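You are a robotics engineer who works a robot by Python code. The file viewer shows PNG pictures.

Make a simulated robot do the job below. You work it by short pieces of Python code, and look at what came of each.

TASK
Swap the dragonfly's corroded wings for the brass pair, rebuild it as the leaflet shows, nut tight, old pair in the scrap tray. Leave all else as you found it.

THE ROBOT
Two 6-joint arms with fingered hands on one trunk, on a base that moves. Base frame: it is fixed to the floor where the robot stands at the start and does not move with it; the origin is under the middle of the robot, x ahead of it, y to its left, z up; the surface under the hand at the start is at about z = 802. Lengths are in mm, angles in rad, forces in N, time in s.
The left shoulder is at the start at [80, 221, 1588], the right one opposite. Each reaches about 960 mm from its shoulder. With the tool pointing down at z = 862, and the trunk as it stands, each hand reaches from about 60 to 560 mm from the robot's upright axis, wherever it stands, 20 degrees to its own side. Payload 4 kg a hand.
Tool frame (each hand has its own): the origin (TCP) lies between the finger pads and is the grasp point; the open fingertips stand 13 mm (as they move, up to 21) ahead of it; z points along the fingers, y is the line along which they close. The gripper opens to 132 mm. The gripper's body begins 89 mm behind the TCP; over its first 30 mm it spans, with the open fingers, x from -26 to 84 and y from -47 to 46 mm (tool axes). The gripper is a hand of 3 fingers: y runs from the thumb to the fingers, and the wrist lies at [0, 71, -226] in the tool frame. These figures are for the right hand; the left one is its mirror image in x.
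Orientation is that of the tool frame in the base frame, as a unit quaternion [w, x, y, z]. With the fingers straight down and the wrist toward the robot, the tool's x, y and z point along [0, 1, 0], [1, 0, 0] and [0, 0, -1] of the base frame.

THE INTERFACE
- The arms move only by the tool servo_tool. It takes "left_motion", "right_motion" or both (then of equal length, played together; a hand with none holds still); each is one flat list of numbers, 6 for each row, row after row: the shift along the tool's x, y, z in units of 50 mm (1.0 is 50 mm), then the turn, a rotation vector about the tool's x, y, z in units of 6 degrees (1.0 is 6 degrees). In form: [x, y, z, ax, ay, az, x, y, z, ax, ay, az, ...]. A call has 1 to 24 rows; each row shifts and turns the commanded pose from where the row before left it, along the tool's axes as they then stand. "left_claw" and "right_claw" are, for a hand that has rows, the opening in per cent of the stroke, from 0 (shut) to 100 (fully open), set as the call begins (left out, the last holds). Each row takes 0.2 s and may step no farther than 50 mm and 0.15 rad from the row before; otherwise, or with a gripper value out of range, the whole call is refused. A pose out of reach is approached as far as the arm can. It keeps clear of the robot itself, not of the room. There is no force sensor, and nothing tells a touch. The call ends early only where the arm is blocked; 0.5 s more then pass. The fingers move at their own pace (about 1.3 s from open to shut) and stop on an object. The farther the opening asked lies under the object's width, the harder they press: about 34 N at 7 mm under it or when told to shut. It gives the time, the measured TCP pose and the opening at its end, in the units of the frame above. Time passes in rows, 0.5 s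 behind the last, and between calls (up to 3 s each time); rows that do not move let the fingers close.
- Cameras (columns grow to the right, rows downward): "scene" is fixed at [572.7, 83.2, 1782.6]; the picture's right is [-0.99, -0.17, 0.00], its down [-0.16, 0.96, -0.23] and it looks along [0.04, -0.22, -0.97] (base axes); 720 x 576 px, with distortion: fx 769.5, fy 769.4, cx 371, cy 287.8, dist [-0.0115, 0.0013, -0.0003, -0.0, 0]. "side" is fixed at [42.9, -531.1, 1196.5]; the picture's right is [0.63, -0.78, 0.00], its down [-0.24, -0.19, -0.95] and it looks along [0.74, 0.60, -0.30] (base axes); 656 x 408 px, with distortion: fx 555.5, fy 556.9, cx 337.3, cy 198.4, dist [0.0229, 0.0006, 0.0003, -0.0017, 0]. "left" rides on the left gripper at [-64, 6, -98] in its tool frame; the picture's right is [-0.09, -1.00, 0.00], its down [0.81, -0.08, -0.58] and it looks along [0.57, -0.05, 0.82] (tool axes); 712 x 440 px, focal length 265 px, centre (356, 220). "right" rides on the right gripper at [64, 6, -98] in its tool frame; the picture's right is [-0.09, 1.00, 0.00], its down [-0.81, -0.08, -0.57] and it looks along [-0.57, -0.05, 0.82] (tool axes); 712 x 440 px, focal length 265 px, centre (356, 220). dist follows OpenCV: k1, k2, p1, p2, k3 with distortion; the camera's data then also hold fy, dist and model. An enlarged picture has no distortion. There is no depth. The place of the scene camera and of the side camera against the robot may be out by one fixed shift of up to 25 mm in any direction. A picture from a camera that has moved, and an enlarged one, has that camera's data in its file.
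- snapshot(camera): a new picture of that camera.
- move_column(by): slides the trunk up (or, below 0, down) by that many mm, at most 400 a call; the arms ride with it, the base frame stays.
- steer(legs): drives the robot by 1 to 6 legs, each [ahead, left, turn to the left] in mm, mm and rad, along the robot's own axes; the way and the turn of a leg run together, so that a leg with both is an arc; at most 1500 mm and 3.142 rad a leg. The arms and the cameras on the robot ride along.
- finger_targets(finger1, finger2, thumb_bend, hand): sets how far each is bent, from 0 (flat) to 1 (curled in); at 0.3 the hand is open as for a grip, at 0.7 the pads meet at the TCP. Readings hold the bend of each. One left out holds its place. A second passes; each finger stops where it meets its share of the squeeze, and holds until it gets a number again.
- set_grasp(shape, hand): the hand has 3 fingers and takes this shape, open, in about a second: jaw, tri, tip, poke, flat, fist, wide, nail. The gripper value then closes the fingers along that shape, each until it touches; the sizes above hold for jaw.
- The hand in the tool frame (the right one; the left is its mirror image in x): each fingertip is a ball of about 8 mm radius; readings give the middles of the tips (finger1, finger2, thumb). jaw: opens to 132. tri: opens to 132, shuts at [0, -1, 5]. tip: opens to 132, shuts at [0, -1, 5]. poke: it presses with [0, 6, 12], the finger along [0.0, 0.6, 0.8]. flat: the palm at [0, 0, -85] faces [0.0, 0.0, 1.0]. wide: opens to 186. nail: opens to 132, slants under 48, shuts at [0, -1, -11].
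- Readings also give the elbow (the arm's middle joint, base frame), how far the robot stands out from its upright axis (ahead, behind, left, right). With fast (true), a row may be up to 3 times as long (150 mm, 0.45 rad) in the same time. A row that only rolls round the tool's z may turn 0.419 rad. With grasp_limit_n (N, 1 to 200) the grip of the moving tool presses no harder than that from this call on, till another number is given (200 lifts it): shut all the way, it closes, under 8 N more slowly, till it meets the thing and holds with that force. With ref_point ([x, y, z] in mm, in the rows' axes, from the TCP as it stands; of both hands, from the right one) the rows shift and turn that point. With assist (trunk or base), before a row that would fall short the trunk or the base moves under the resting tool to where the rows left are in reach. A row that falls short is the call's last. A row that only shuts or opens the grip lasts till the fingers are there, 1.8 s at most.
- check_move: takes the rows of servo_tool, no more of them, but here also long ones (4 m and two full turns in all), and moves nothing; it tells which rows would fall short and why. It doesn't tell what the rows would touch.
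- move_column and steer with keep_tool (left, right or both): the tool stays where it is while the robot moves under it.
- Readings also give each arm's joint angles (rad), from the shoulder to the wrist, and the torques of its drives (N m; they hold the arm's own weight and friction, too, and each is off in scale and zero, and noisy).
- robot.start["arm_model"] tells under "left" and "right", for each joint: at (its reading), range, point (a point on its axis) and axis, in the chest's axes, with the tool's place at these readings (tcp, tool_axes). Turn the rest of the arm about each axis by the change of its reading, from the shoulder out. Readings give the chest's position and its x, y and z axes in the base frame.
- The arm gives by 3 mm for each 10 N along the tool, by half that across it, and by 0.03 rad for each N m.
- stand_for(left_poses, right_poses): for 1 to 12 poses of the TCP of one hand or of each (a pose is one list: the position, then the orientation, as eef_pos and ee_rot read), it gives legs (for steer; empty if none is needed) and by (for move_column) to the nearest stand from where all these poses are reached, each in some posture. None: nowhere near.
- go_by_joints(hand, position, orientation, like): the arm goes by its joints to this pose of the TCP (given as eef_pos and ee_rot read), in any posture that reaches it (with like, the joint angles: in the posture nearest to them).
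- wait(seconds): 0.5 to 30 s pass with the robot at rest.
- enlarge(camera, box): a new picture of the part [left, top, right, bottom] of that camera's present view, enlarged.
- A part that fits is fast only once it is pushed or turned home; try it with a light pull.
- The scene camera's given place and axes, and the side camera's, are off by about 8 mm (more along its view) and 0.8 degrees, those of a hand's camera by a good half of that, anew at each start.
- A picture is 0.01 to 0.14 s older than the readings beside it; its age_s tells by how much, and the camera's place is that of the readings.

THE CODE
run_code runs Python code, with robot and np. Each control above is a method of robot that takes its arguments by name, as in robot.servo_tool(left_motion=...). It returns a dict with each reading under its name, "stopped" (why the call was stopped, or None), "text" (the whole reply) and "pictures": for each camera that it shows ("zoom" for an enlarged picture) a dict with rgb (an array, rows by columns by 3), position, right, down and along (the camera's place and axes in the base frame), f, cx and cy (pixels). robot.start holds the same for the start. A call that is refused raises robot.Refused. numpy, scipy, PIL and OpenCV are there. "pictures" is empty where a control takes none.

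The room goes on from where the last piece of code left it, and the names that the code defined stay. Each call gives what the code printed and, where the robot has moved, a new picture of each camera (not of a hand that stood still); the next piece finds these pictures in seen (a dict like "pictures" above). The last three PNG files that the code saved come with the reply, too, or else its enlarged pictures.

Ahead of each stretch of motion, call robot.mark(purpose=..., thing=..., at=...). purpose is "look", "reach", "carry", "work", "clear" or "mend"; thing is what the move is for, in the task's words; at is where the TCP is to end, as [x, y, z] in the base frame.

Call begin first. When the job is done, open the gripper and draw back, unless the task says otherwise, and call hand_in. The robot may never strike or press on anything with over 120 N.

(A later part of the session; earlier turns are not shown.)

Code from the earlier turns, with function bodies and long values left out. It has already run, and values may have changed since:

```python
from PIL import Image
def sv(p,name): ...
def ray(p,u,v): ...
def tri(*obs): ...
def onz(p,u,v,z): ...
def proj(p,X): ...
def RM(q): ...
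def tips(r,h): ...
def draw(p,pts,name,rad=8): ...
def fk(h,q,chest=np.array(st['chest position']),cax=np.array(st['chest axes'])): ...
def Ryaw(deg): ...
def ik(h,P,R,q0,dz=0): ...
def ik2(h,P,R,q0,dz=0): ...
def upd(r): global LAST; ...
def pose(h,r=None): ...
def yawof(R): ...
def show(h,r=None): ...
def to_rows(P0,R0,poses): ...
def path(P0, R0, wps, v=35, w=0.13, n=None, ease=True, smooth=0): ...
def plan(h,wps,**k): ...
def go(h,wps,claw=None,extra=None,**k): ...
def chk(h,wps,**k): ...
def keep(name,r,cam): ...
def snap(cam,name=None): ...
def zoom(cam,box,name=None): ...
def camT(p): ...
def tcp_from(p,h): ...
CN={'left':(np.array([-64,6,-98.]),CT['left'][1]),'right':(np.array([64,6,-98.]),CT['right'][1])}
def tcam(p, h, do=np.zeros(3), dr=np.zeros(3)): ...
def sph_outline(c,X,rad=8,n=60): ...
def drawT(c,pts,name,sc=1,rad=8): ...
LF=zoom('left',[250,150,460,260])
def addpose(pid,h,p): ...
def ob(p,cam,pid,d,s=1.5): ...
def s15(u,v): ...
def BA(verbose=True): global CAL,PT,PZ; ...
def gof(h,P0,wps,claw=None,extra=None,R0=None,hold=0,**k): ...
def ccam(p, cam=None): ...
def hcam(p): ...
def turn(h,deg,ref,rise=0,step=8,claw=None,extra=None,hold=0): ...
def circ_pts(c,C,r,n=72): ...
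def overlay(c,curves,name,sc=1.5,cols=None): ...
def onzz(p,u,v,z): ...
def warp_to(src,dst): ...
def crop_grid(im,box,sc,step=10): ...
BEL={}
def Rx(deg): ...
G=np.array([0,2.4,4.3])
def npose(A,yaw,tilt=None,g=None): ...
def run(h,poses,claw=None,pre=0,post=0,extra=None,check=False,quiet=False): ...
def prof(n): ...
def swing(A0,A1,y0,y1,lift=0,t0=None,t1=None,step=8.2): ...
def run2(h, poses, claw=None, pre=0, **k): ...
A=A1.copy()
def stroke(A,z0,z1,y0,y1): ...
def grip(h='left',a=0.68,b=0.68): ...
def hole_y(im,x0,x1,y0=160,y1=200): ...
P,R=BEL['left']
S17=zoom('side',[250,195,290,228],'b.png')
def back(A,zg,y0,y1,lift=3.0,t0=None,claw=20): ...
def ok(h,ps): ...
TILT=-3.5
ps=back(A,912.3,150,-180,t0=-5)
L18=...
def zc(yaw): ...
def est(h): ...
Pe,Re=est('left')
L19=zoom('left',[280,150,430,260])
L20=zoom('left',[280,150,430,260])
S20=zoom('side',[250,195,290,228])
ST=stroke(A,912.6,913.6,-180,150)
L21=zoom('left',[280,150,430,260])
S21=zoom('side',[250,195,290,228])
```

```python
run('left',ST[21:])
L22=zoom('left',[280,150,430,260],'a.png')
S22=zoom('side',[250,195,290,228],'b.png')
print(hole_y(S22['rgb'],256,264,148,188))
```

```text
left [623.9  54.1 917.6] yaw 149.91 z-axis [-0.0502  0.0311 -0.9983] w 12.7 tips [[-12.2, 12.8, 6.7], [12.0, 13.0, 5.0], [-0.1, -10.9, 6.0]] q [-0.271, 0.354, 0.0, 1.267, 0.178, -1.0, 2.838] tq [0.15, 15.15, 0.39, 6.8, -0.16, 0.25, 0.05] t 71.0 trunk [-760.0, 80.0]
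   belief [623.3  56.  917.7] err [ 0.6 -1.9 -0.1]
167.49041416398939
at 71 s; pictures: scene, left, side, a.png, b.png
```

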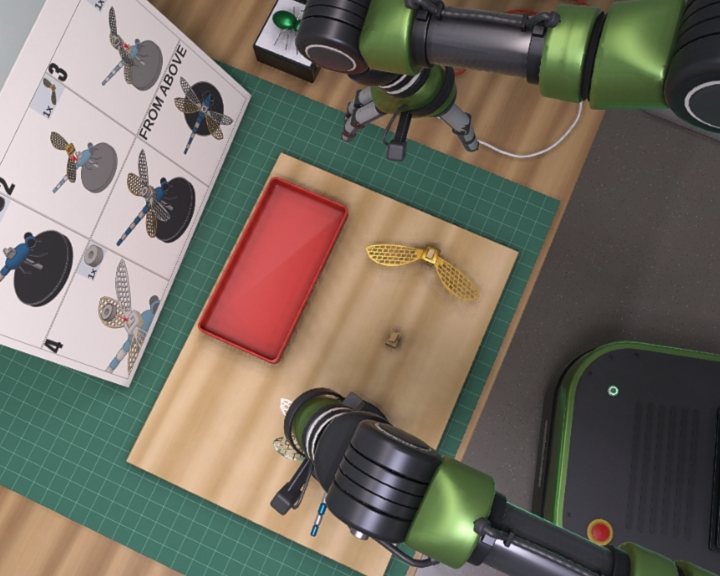

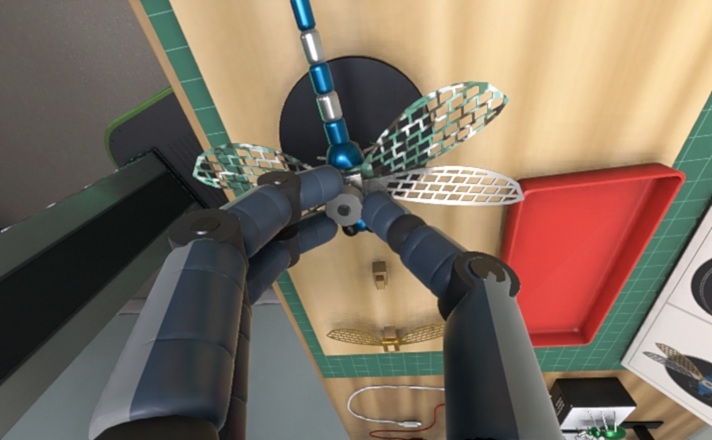

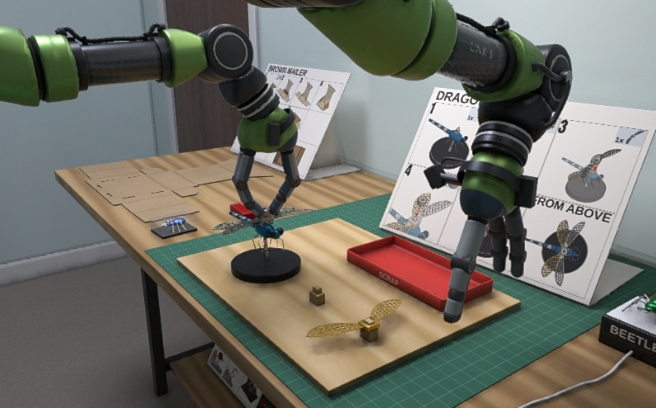

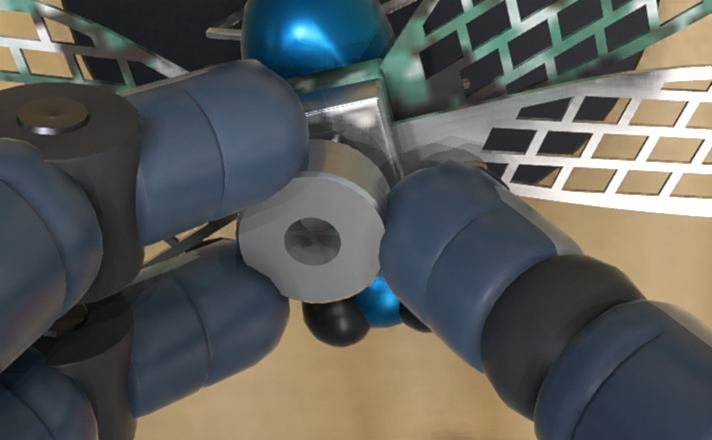

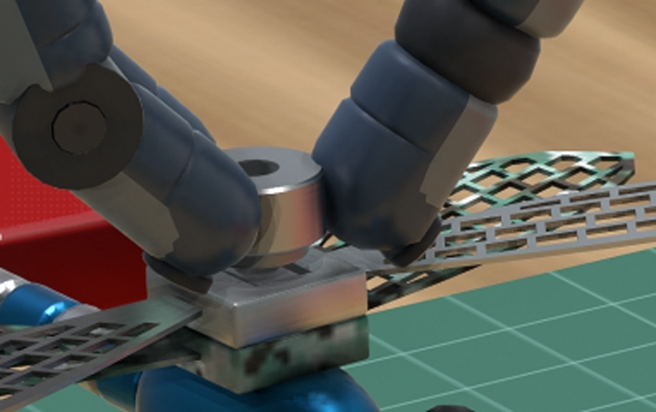

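```python
P,R=BEL['left'];run('left',[(P+[0,0,1.4],R),(P+[0,0,2.8],R)])
L23=zoom('left',[280,150,430,260],'a.png')
S23=zoom('side',[250,195,290,228],'b.png')
print(hole_y(S23['rgb'],258,266,146,186))
```

```text
left [622.4  54.9 918.1] yaw 149.91 z-axis [-0.0502  0.0311 -0.9983] w 12.8 tips [[-12.1, 12.5, 5.2], [12.4, 11.1, 4.9], [0.7, -13.4, 4.8]] q [-0.272, 0.349, 0.0, 1.279, 0.176, -1.007, 2.838] tq [0.13, 16.59, 0.03, 8.07, 0.08, -0.08, 0.12] t 71.7 trunk [-760.0, 80.0]
   belief [623.3  56.  920.5] err [-0.9 -1.1 -2.4]
167.35470941883767
at 72 s; pictures: scene, side, a.png, b.png
```

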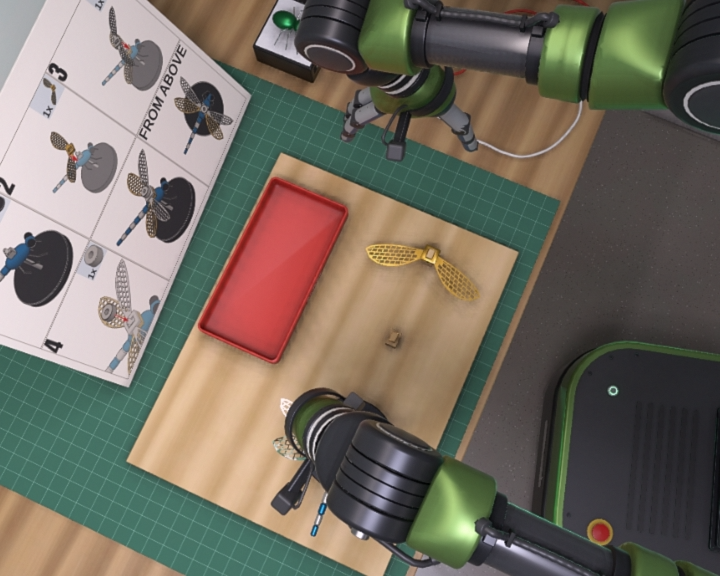

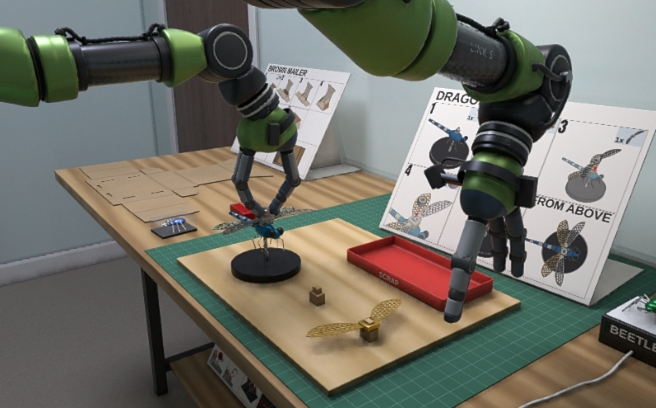

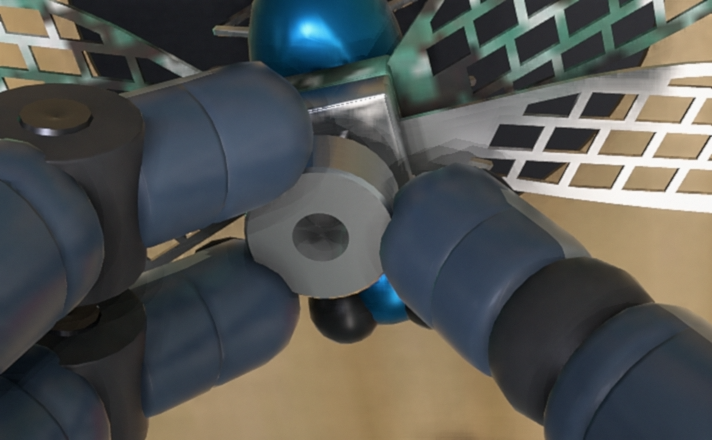

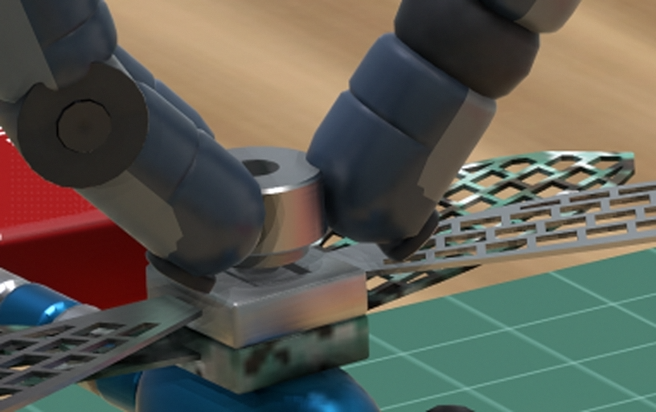

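```python
P,R=BEL['left'];run('left',[(P+[0,0,1.6],R)])
L24=zoom('left',[280,150,430,260],'a.png')
S24=zoom('side',[250,195,290,228],'b.png')
print(hole_y(S24['rgb'],258,266,146,186))
```

```text
left [622.2  54.9 918.4] yaw 149.91 z-axis [-0.0502  0.0311 -0.9983] w 13.3 tips [[-12.1, 12.5, 5.2], [12.4, 11.1, 4.9], [0.7, -13.4, 4.8]] q [-0.272, 0.347, 0.0, 1.281, 0.176, -1.009, 2.84] tq [0.53, 18.27, 0.11, 8.72, 0.17, -0.04, 0.03] t 72.0 trunk [-760.0, 80.0]
   belief [623.3  56.  922.1] err [-1.1 -1.1 -3.7]
167.35940121070672
at 72 s; pictures: scene, side, a.png, b.png
```

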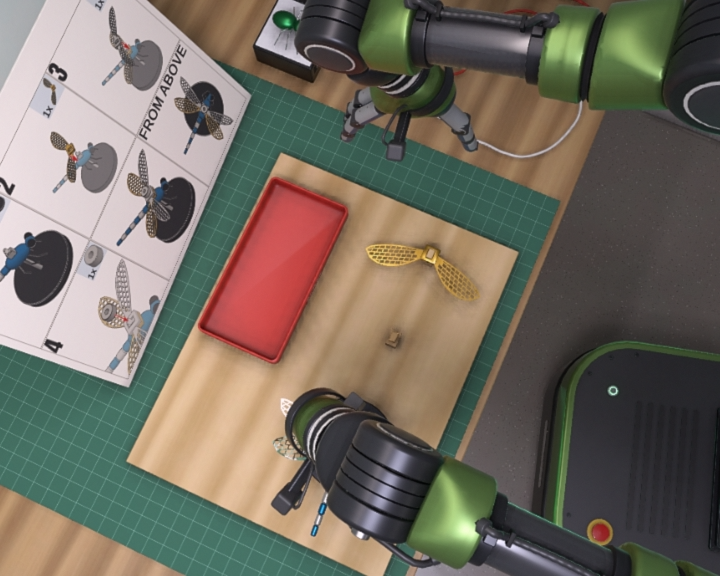

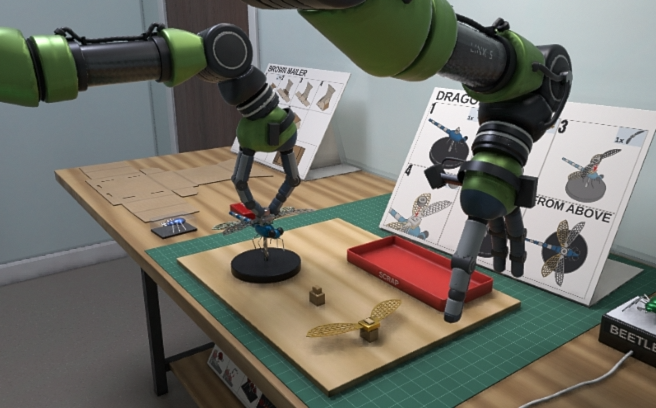

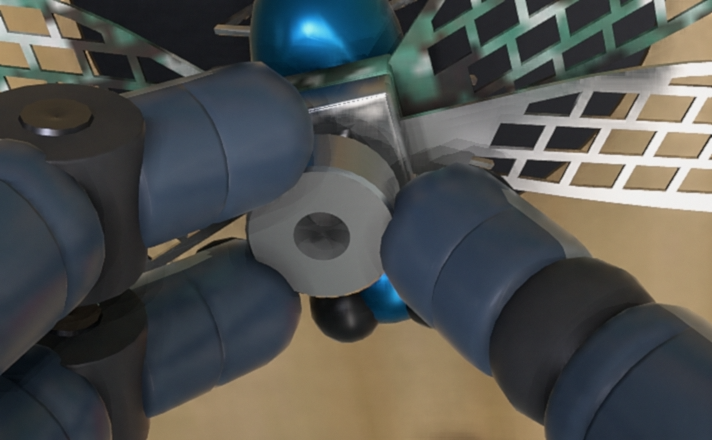

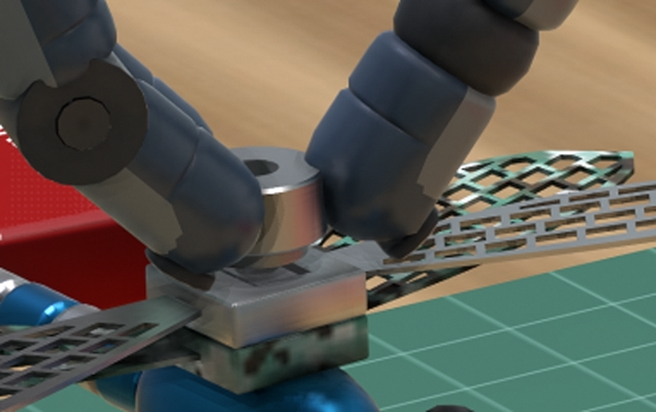

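```python
ps=back(A,913.2,150,-180)
robot.mark(purpose='reach',thing='nut',at=ps[-1][0].round(1).tolist())
run2('left',ps,claw=20,pre=2)
L25=zoom('left',[280,150,430,260],'a.png')
S25=zoom('side',[250,195,290,228],'b.png')
print(hole_y(S25['rgb'],256,264,146,186),est('left')[0])
```

```text
left [622.6  57.  918.4] yaw 179.92 z-axis [-0.0622  0.     -0.9981] w 26.6 tips [[-11.6, 22.5, 6.0], [12.4, 20.5, 4.9], [-0.3, -22.8, 3.8]] q [-0.326, 0.356, 0.0, 1.264, -0.225, -1.018, -2.758] tq [0.03, 17.45, 0.42, 7.79, -0.27, 0.45, 0.03] t 83.5 trunk [-760.0, 80.0]
   belief [623.7  57.4 917.3] err [-1.1 -0.4  1.1]
167.61141376814354 [623.30022947  57.24794747 917.70968854]
at 83 s; pictures: scene, left, side, a.png, b.png
```

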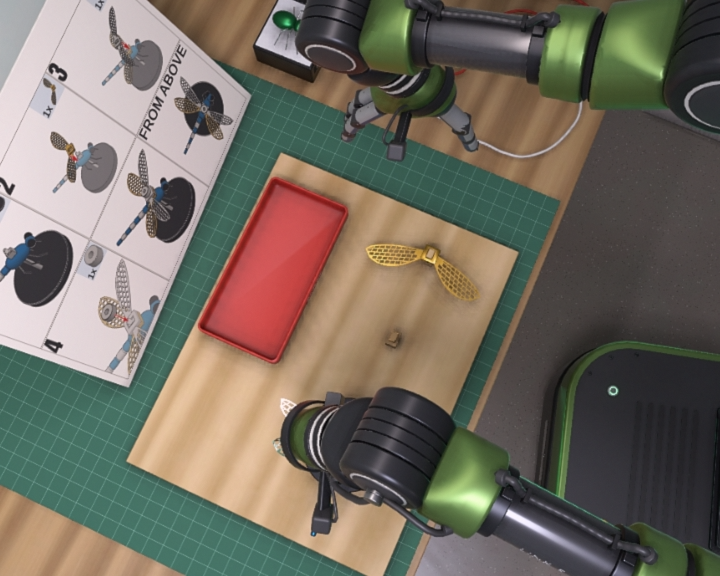

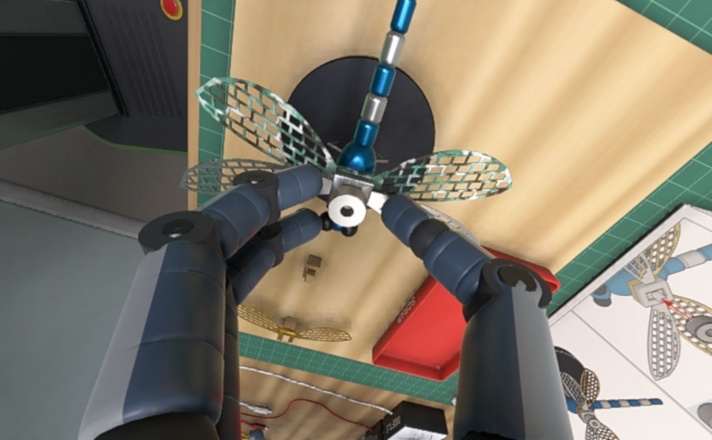

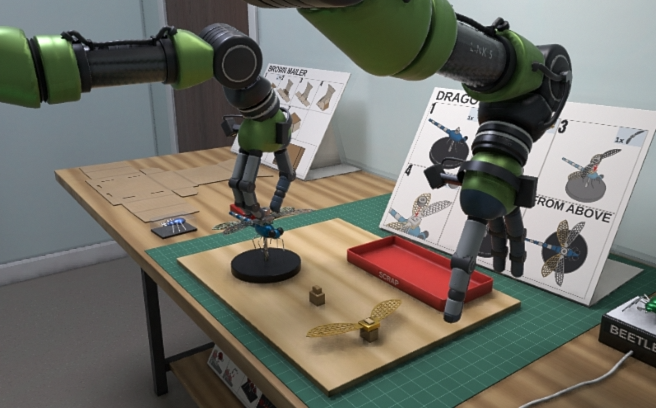

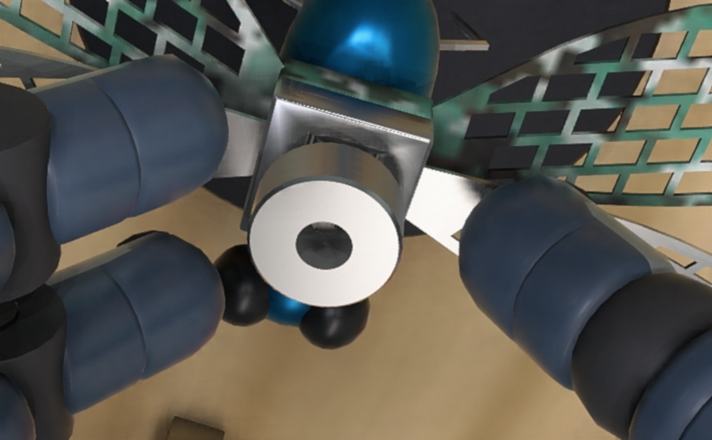

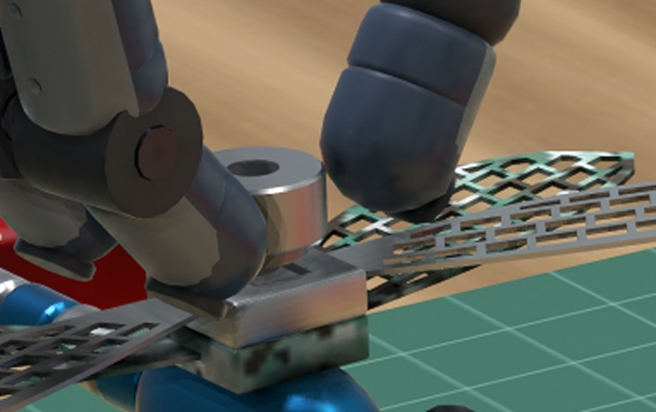

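```python
run('left',[npose([A[0],A[1],911.8],-180)])
robot.mark(purpose='work',thing='nut',at=npose([A[0],A[1],915],150)[0].round(1).tolist())
grip()
L26=zoom('left',[280,150,430,260])
ST=stroke(A,913.4,915.0,-180,150)
run('left',ST[:21])
L27=zoom('left',[280,150,430,260])
Image.fromarray(np.hstack([p['rgb'][:,150:560] for p in (L26,L27)])).save('a.png')
S27=zoom('side',[250,195,290,228],'b.png')
print(hole_y(S27['rgb'],254,264,143,183))
```

```text
left [622.9  56.8 918.3] yaw 179.92 z-axis [-0.0622  0.     -0.9981] w 26.6 tips [[-11.6, 22.5, 6.0], [12.4, 20.5, 4.9], [-0.3, -22.8, 3.8]] q [-0.326, 0.356, 0.0, 1.262, -0.225, -1.016, -2.758] tq [0.51, 17.22, 0.42, 7.41, -0.15, 0.4, 0.01] t 83.8 trunk [-760.0, 80.0]
   belief [623.7  57.4 915.9] err [-0.8 -0.6  2.4]
left [623.6  55.7 914.9] yaw 179.92 z-axis [-0.0622  0.     -0.9981] w 12.8 tips [[-12.6, 12.1, 5.7], [11.9, 11.6, 5.3], [0.3, -13.1, 4.6]] q [-0.328, 0.358, 0.0, 1.257, -0.227, -1.012, -2.756] tq [-0.76, 16.05, -0.14, 7.5, 0.22, 0.37, 0.11] t 85.0 trunk [-760.0, 80.0]
left [618.   56.6 918.5] yaw -15.21 z-axis [ 0.0525 -0.0127 -0.9985] w 11.7 tips [[-12.2, 11.0, 5.0], [11.7, 10.4, 5.2], [-0.2, -13.3, 6.1]] q [-0.293, 0.801, 0.0, 0.504, 0.016, -1.946, 0.03] tq [0.83, 24.46, 0.28, 6.81, 0.1, -0.18, 0.04] t 89.8 trunk [-760.0, 80.0]
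   belief [618.5  58.  919. ] err [-0.5 -1.4 -0.5]
163.516122949274
at 90 s; pictures: scene, left, side, a.png, b.png
```

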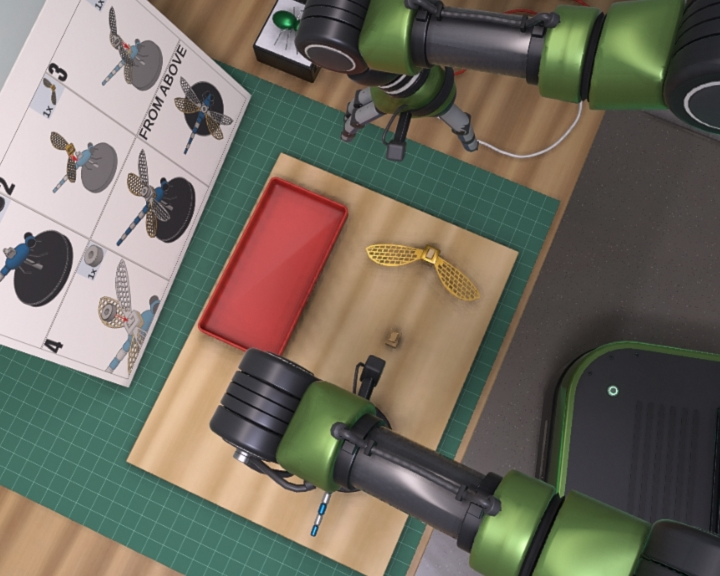

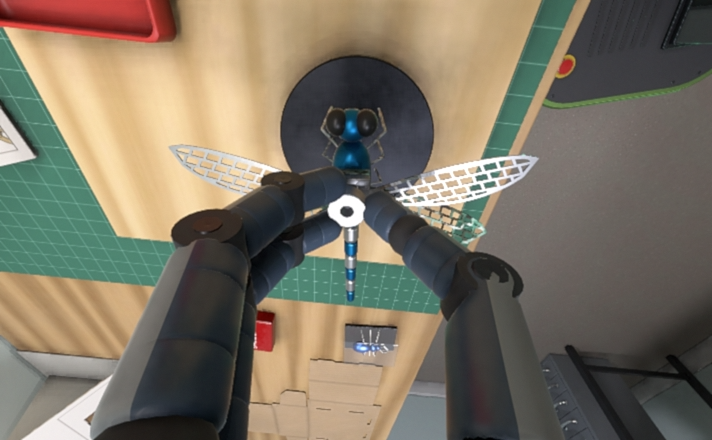

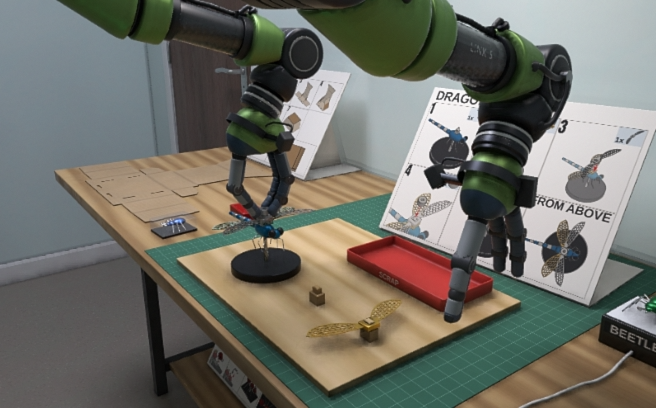

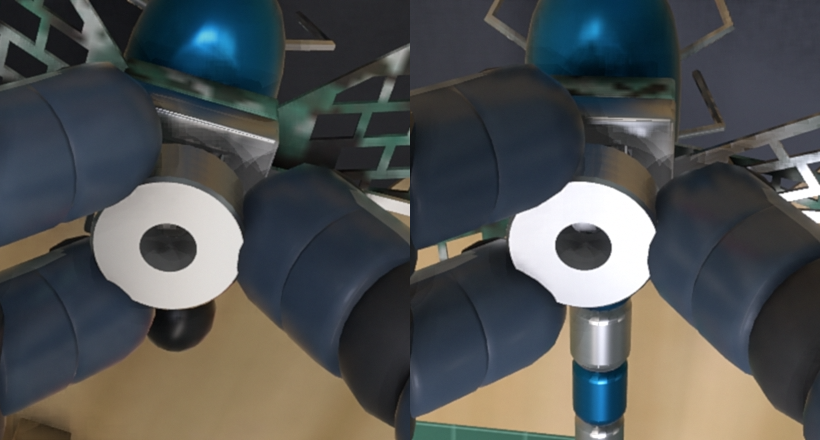

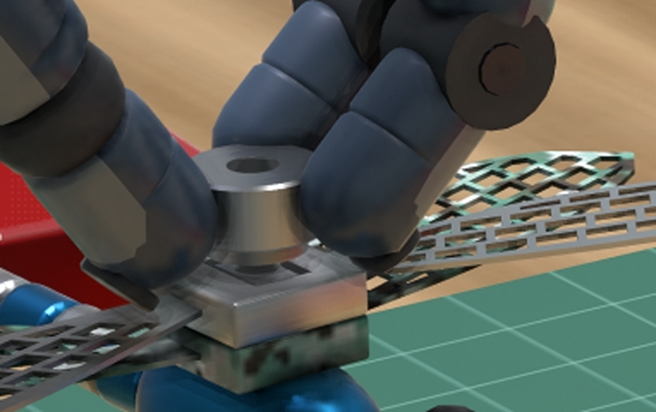

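```python
rest=[(P+[0,0,1.6*min(1,(i+1)/14)],R) for i,(P,R) in enumerate(ST[21:])]
run('left',rest)
L28=zoom('left',[280,150,430,260],'a.png')
S28=zoom('side',[250,195,290,228],'b.png')
print(hole_y(S28['rgb'],258,266,140,180))
```

```text
left [622.6  56.  922.5] yaw 149.90 z-axis [-0.0527  0.0273 -0.9982] w 12.3 tips [[-12.2, 10.4, 3.5], [12.2, 14.0, 5.0], [-0.4, -15.2, 4.9]] q [-0.269, 0.351, 0.0, 1.283, 0.182, -1.016, 2.84] tq [-1.93, 15.68, 0.32, 7.31, 0.73, 0.28, 0.35] t 94.6 trunk [-760.0, 80.0]
   belief [623.3  56.  920.7] err [-0.7 -0.   1.8]
162.20434660945807
at 95 s; pictures: scene, left, side, a.png, b.png
```

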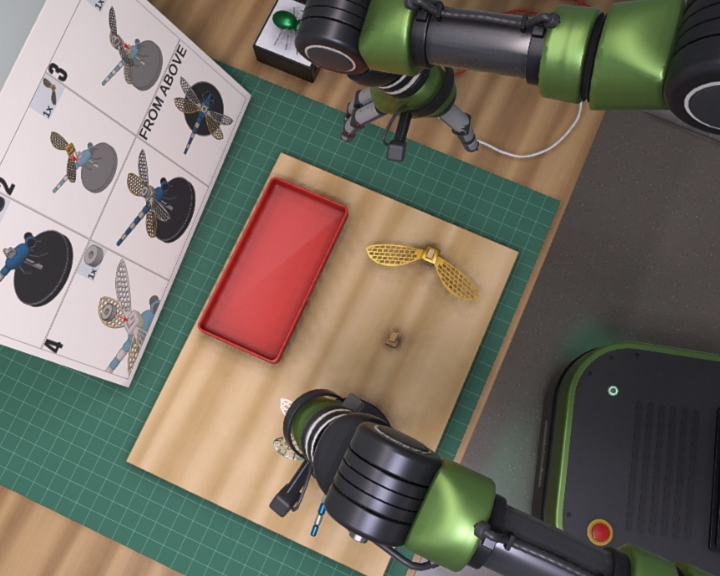

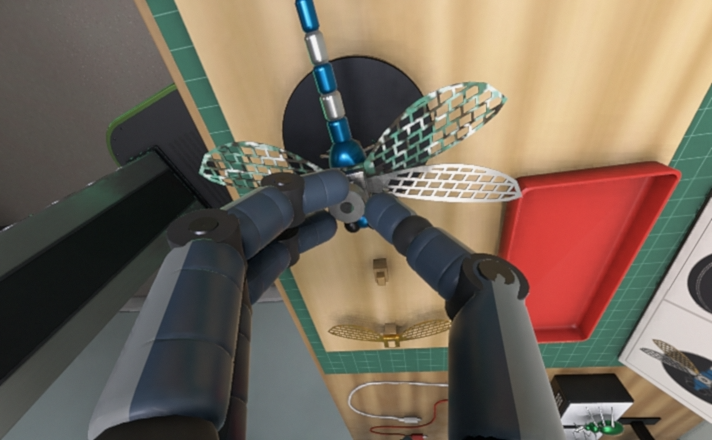

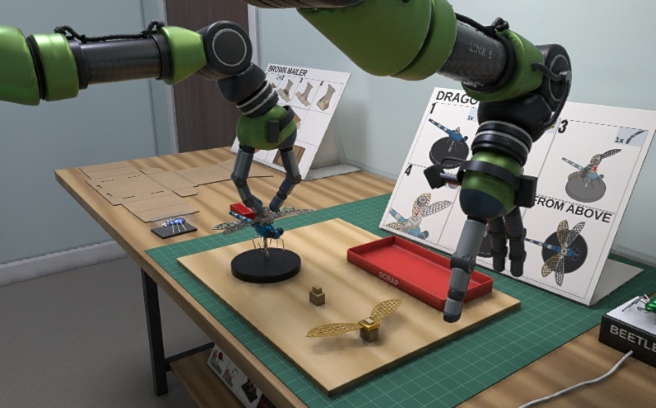

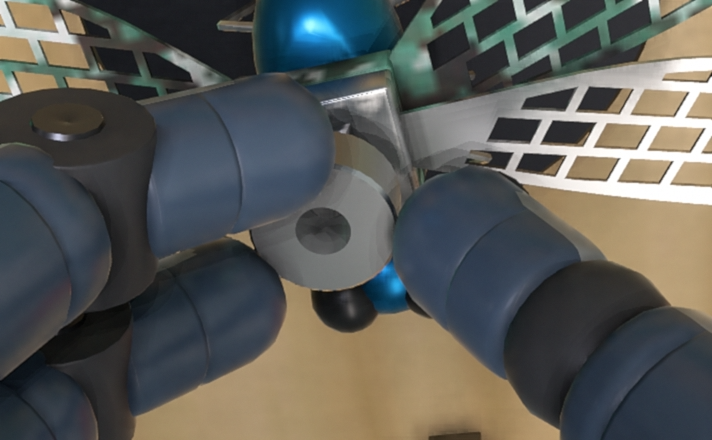

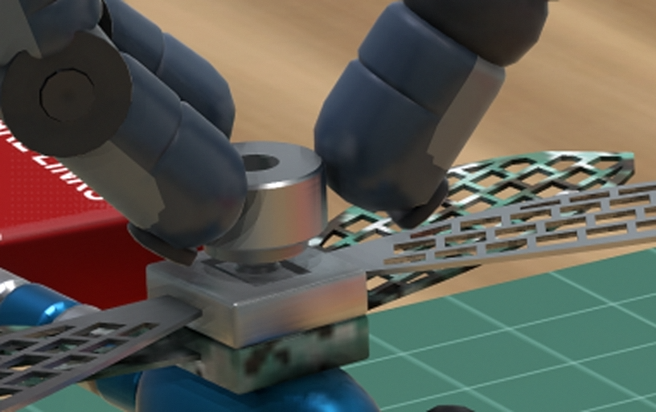

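```python
ps=back(A,911.6,150,-180,lift=3.5)
robot.mark(purpose='reach',thing='nut',at=ps[-1][0].round(1).tolist())
run2('left',ps,claw=20,pre=2)
L29=zoom('left',[280,150,430,260],'a.png')
S29=zoom('side',[250,195,290,228],'b.png')
print(hole_y(S29['rgb'],256,264,141,181),est('left')[0])
```

```text
left [622.3  57.  916.1] yaw 179.91 z-axis [-0.0636 -0.0042 -0.998 ] w 26.3 tips [[-11.8, 21.4, 5.1], [12.4, 21.4, 6.2], [-0.2, -21.1, 4.2]] q [-0.325, 0.353, 0.0, 1.264, -0.222, -1.012, -2.759] tq [0.62, 17.68, 0.03, 7.55, -0.13, 0.43, -0.08] t 105.8 trunk [-760.0, 80.0]
   belief [623.7  57.4 915.7] err [-1.4 -0.4  0.4]
162.25224653768896 [622.28500483  57.09002344 915.54604014]
at 106 s; pictures: scene, left, side, a.png, b.png
```

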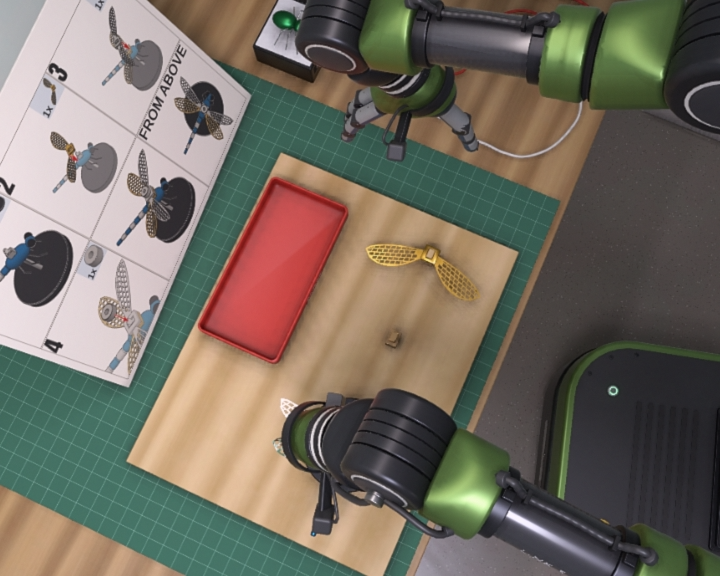

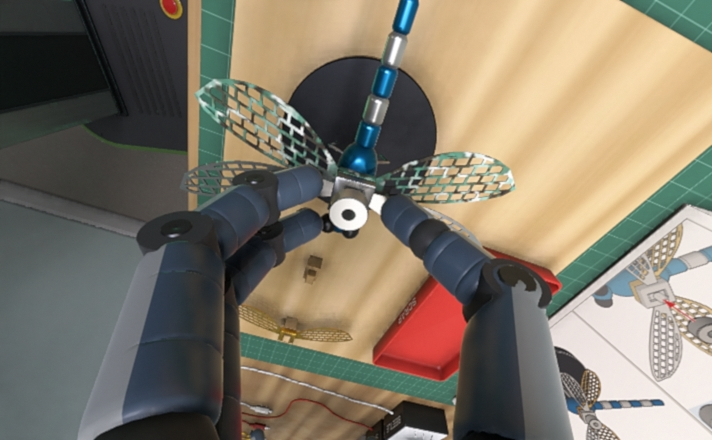

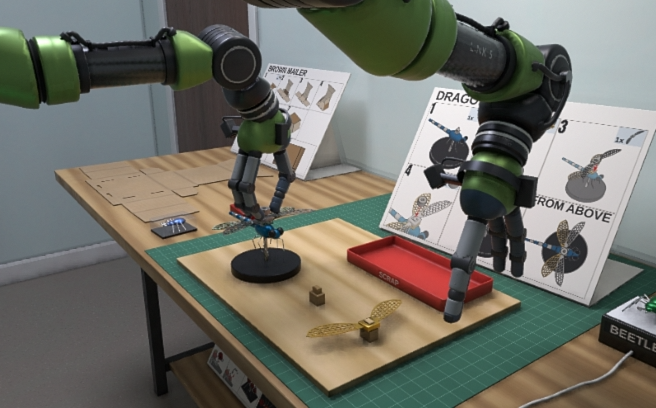

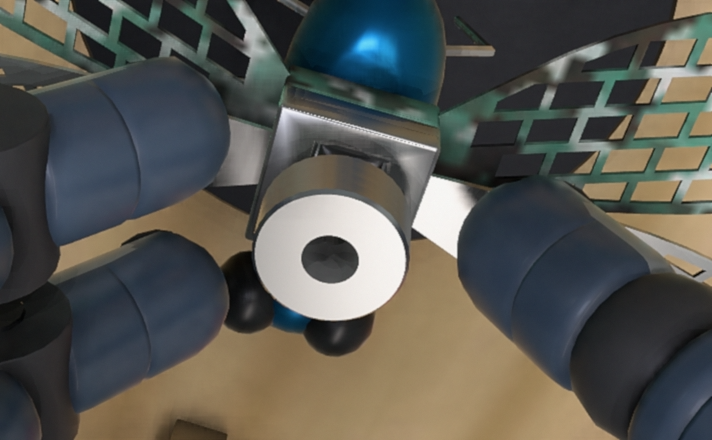

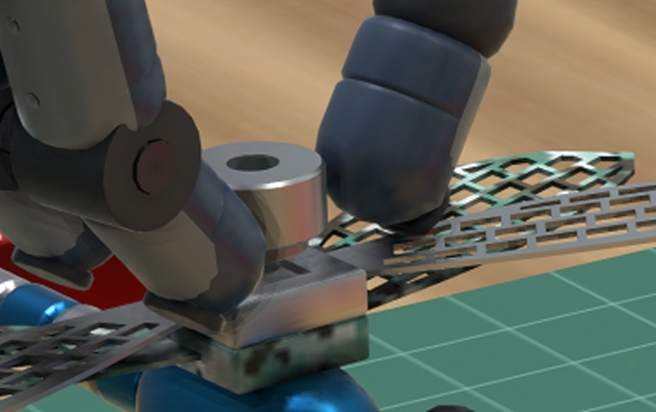

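```python
robot.mark(purpose='work',thing='nut',at=npose([A[0],A[1],914],150)[0].round(1).tolist())
grip()
L30=zoom('left',[280,150,430,260])
ST=stroke(A,912.9,913.9,-180,150)
run('left',ST[:21])
L31=zoom('left',[280,150,430,260])
Image.fromarray(np.hstack([p['rgb'][:,150:560] for p in (L30,L31)])).save('a.png')
S31=zoom('side',[250,195,290,228],'b.png')
print(hole_y(S31['rgb'],254,264,138,178))
```

```text
left [623.7  56.7 916.2] yaw 179.91 z-axis [-0.0622 -0.0056 -0.998 ] w 12.8 tips [[-11.5, 12.5, 6.2], [12.6, 12.6, 5.6], [-0.5, -12.8, 5.4]] q [-0.325, 0.353, 0.0, 1.264, -0.22, -1.012, -2.759] tq [-0.1, 14.79, 0.14, 6.38, -0.16, -0.13, 0.03] t 106.9 trunk [-760.0, 80.0]
left [617.   57.7 917.7] yaw -15.11 z-axis [ 0.0558 -0.0202 -0.9982] w 13.0 tips [[-11.5, 12.5, 6.2], [12.3, 12.4, 4.7], [0.9, -13.0, 4.2]] q [-0.291, 0.792, 0.0, 0.522, 0.019, -1.95, 0.028] tq [0.8, 23.63, 0.42, 7.13, 0.16, -0.11, 0.0] t 111.7 trunk [-760.0, 80.0]
   belief [618.5  58.  918.2] err [-1.5 -0.3 -0.5]
158.58700451580532
at 112 s; pictures: scene, left, side, a.png, b.png
```

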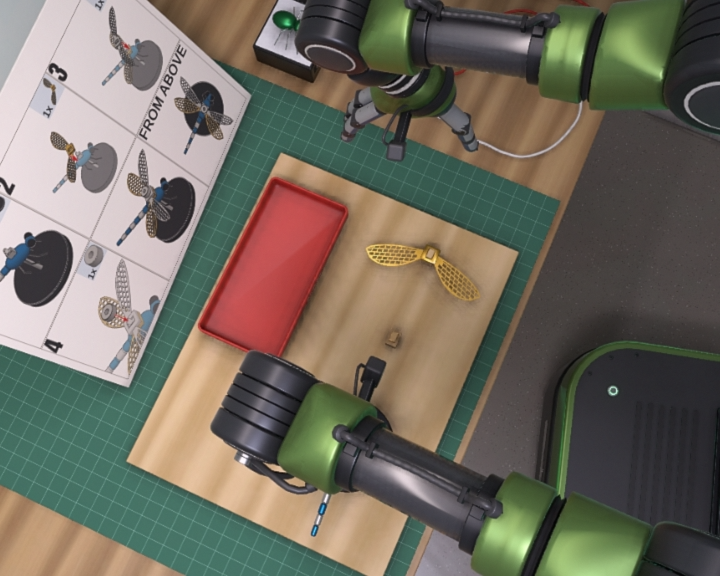

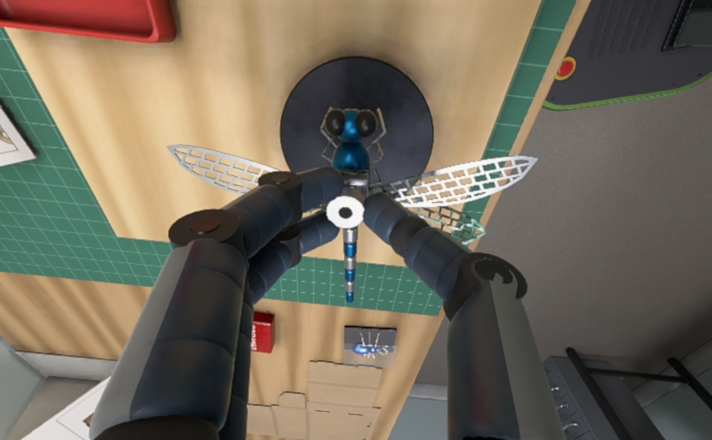

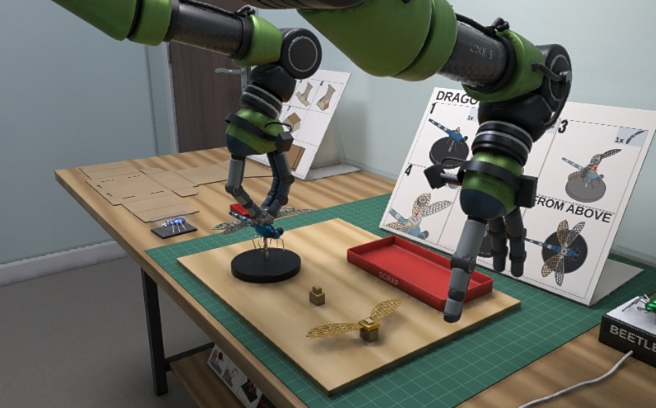

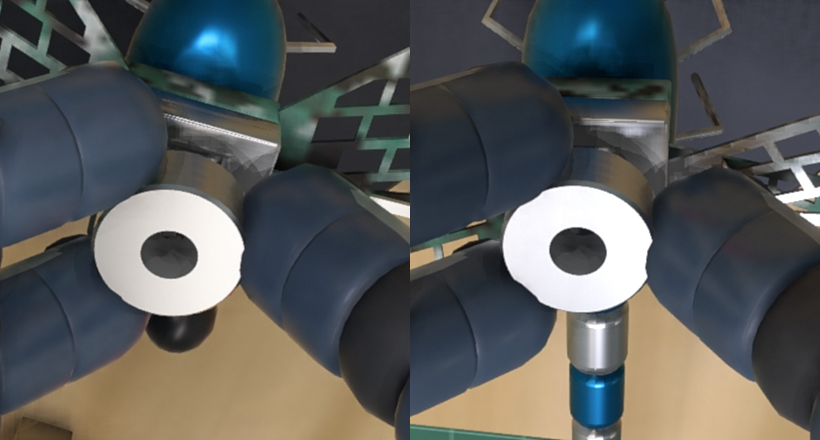

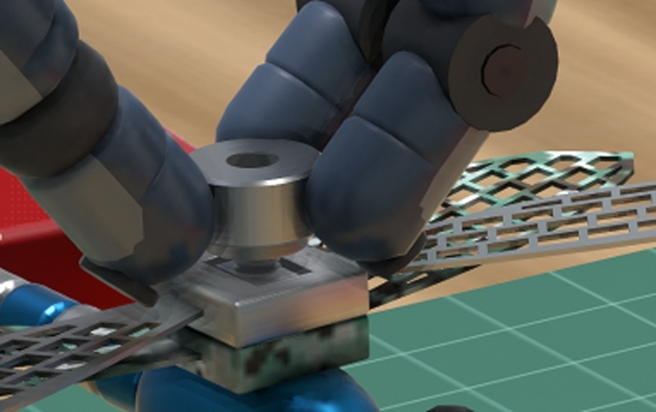

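```python
run('left',ST[21:])
S32=zoom('side',[250,195,290,228]);print(hole_y(S32['rgb'],258,266,135,175))
L32=zoom('left',[280,150,430,260])
P,R=BEL['left'];run('left',[(P+[0,0,1.8],R),(P+[0,0,3.6],R)]+[(P+[0,0,3.6],R)])
L33=zoom('left',[280,150,430,260])
Image.fromarray(np.hstack([p['rgb'][:,150:560] for p in (L32,L33)])).save('a.png')
S33=zoom('side',[250,195,290,228])
Image.fromarray(np.hstack([S32['rgb'],S33['rgb']])).save('b.png')
```

```text
left [622.8  55.6 917.5] yaw 149.74 z-axis [-0.0563  0.0299 -0.998 ] w 12.9 tips [[-11.5, 12.5, 6.2], [11.2, 11.6, 5.2], [0.9, -13.0, 4.2]] q [-0.271, 0.351, 0.0, 1.274, 0.183, -1.009, 2.838] tq [-0.19, 16.46, 0.18, 8.0, 0.07, -0.14, 0.1] t 116.6 trunk [-760.0, 80.0]
   belief [623.3  56.  918. ] err [-0.5 -0.4 -0.5]
155.93710213776723
left [622.1  55.4 919.6] yaw 149.74 z-axis [-0.0563  0.0299 -0.998 ] w 13.1 tips [[-11.5, 12.5, 6.2], [11.2, 11.6, 5.2], [0.4, -12.3, 5.8]] q [-0.271, 0.347, 0.0, 1.283, 0.182, -1.016, 2.838] tq [1.63, 17.36, -0.01, 8.98, -0.05, -0.09, -0.01] t 117.3 trunk [-760.0, 80.0]
   belief [623.3  56.  921.6] err [-1.2 -0.6 -2. ]
at 117 s; pictures: scene, left, side, a.png, b.png
```

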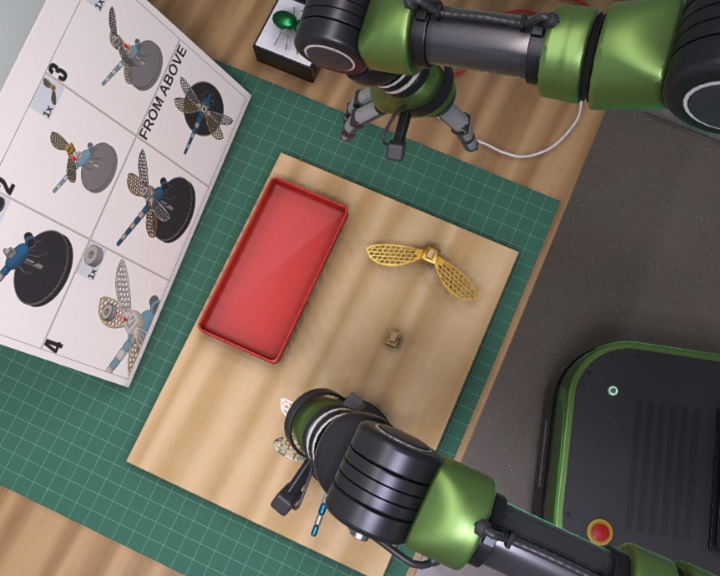

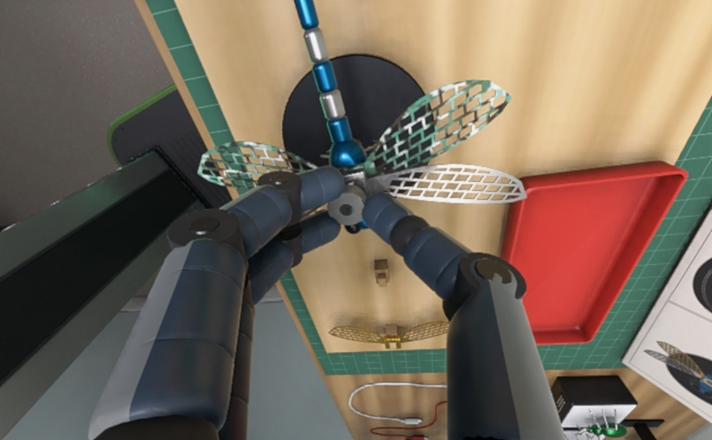

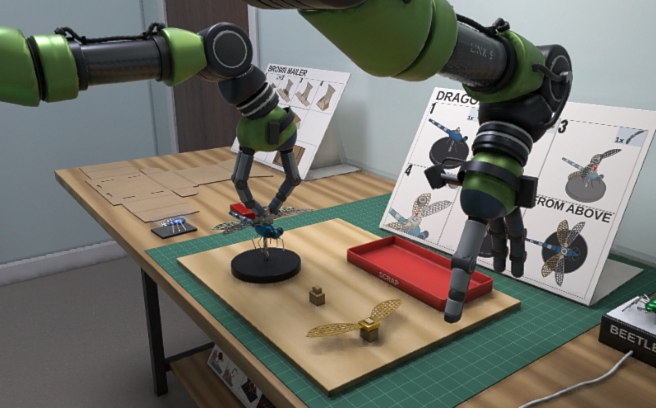

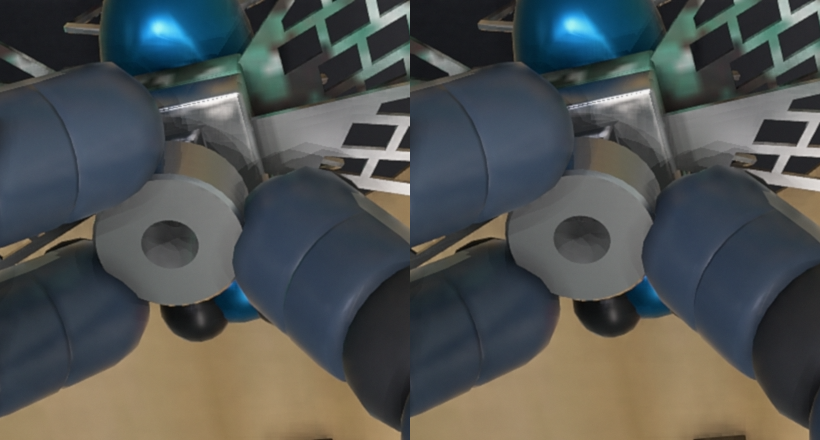

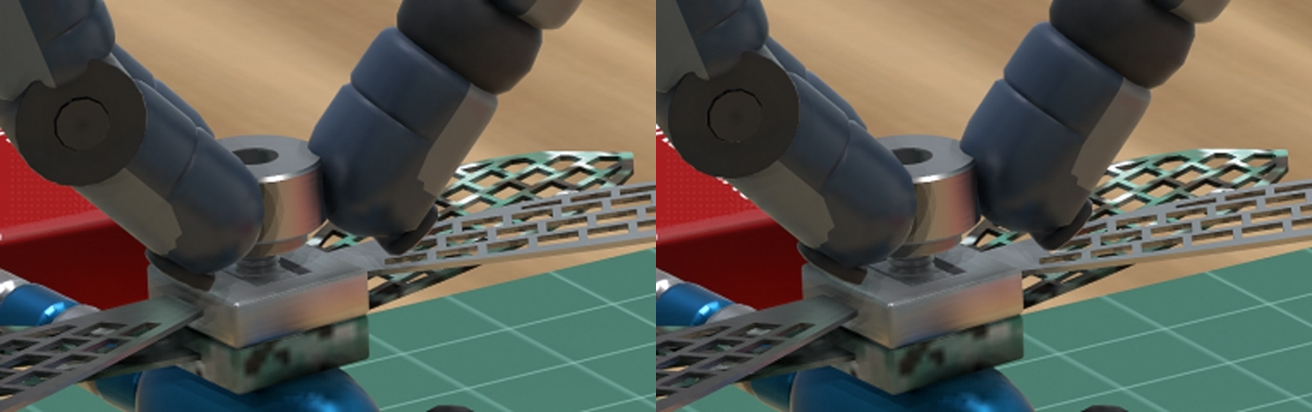

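```python
def wcam(p,pid):
    c=hcam(p);P,R=PZ[pid]
    return dict(position=P+R@c['position'],right=R@c['right'],down=R@c['down'],along=R@c['along'],f=p['f'],cx=p['cx'],cy=p['cy'],rgb=p['rgb'])
c=wcam(LF,'L2');N=PT['nut']
cur=[circ_pts(c,N,3.3)]+[circ_pts(c,[N[0],N[1],z],2.1) for z in (908,)]
im=c['rgb'];cc=dict(c);x0,y0=290,40;cc['rgb']=im[y0:y0+90,x0:x0+90];cc['cx']-=x0;cc['cy']-=y0
overlay(cc,[circ_pts(cc,N,3.3),circ_pts(cc,[N[0],N[1],908],2.1)],'a.png',7)
for z in (906,907,908,909,910): print(z,proj(cc,[N[0],N[1],z])*7+3,proj(cc,N)*7+3)
```

```text
906 [322.68351765 218.81398817] [319.90093509 329.00342562]
907 [322.29360498 234.25441326] [319.90093509 329.00342562]
908 [321.89958792 249.8573713 ] [319.90093509 329.00342562]
909 [321.5014013  265.62544221] [319.90093509 329.00342562]
910 [321.0989786 281.5612608] [319.90093509 329.00342562]
at 117 s; pictures: a.png
```

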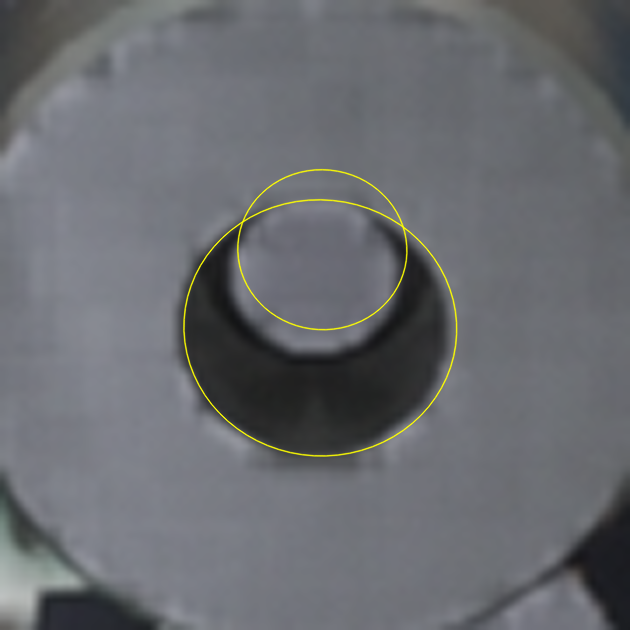

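```python
def hole_any(p,yg,x0=256,x1=264):
    return hole_y(p['rgb'],x0,x1,int(yg)-20,int(yg)+20)
def uncycle(rise):
    # rise: how far the nut is up now
    zg=909.0+rise
    ps=back(A,zg,150,-180,lift=3.0)
    robot.mark(purpose='reach',thing='nut',at=ps[-1][0].round(1).tolist())
    run2('left',ps,claw=20,pre=2)
    a=zoom('left',[280,150,430,260]);sa=zoom('side',[250,195,290,228]);print('hole',hole_any(sa,182-rise/.13))
    robot.mark(purpose='work',thing='nut',at=npose([A[0],A[1],zg+2.3],150)[0].round(1).tolist())
    grip()
    ST=stroke(A,zg+1.3,zg+2.3,-180,150)
    run('left',ST[:21])
    b=zoom('left',[280,150,430,260]);sb=zoom('side',[250,195,290,228]);print('hole',hole_any(sb,182-(rise+.46)/.13))
    run('left',ST[21:])
    c=zoom('left',[280,150,430,260]);sc=zoom('side',[250,195,290,228]);print('hole',hole_any(sc,182-(rise+.92)/.13,258,266))
    Image.fromarray(np.hstack([p['rgb'][:,150:560] for p in (a,b,c)])).save('a.png')
    Image.fromarray(np.hstack([p['rgb'][:,60:520] for p in (sa,sb,sc)])).save('b.png')
uncycle(3.4)
```

```text
left [621.7  57.1 916.9] yaw 179.84 z-axis [-6.220e-02  1.000e-04 -9.981e-01] w 26.6 tips [[-12.0, 21.1, 6.0], [11.9, 21.9, 5.0], [0.4, -23.1, 4.0]] q [-0.326, 0.353, 0.0, 1.265, -0.225, -1.018, -2.758] tq [0.28, 16.17, 0.04, 7.98, -0.17, 0.35, -0.05] t 128.6 trunk [-760.0, 80.0]
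   belief [623.7  57.4 916.5] err [-2.  -0.3  0.4]
hole 155.78427322686534
left [623.2  56.2 916.9] yaw 179.92 z-axis [-0.0594  0.     -0.9982] w 12.2 tips [[-11.9, 11.8, 6.5], [11.8, 12.5, 6.6], [0.3, -13.1, 4.4]] q [-0.326, 0.353, 0.0, 1.267, -0.225, -1.018, -2.758] tq [-0.57, 15.17, -0.31, 7.14, 0.06, -0.14, 0.01] t 130.0 trunk [-760.0, 80.0]
left [617.6  57.3 918.8] yaw -15.21 z-axis [ 0.0581 -0.0135 -0.9982] w 12.5 tips [[-12.2, 11.5, 4.7], [12.1, 11.7, 4.6], [0.3, -14.1, 3.7]] q [-0.293, 0.78, 0.0, 0.55, 0.017, -1.963, 0.031] tq [0.94, 21.49, 0.35, 6.14, -0.32, -1.09, 0.11] t 135.7 trunk [-760.0, 80.0]
   belief [618.5  58.  919. ] err [-0.9 -0.7 -0.2]
hole 151.9636761917217
left [620.8  56.  920.3] yaw 149.79 z-axis [-0.0551  0.0237 -0.9982] w 13.3 tips [[-11.6, 10.5, 6.0], [12.2, 11.8, 4.3], [0.3, -14.1, 3.7]] q [-0.269, 0.346, 0.0, 1.285, 0.187, -1.014, 2.836] tq [0.23, 15.09, 0.07, 6.98, -0.26, -0.17, 0.04] t 140.6 trunk [-760.0, 80.0]
   belief [623.3  56.  918.8] err [-2.5 -0.   1.5]
hole 149.5508977537375
at 141 s; pictures: scene, side, a.png, b.png
```

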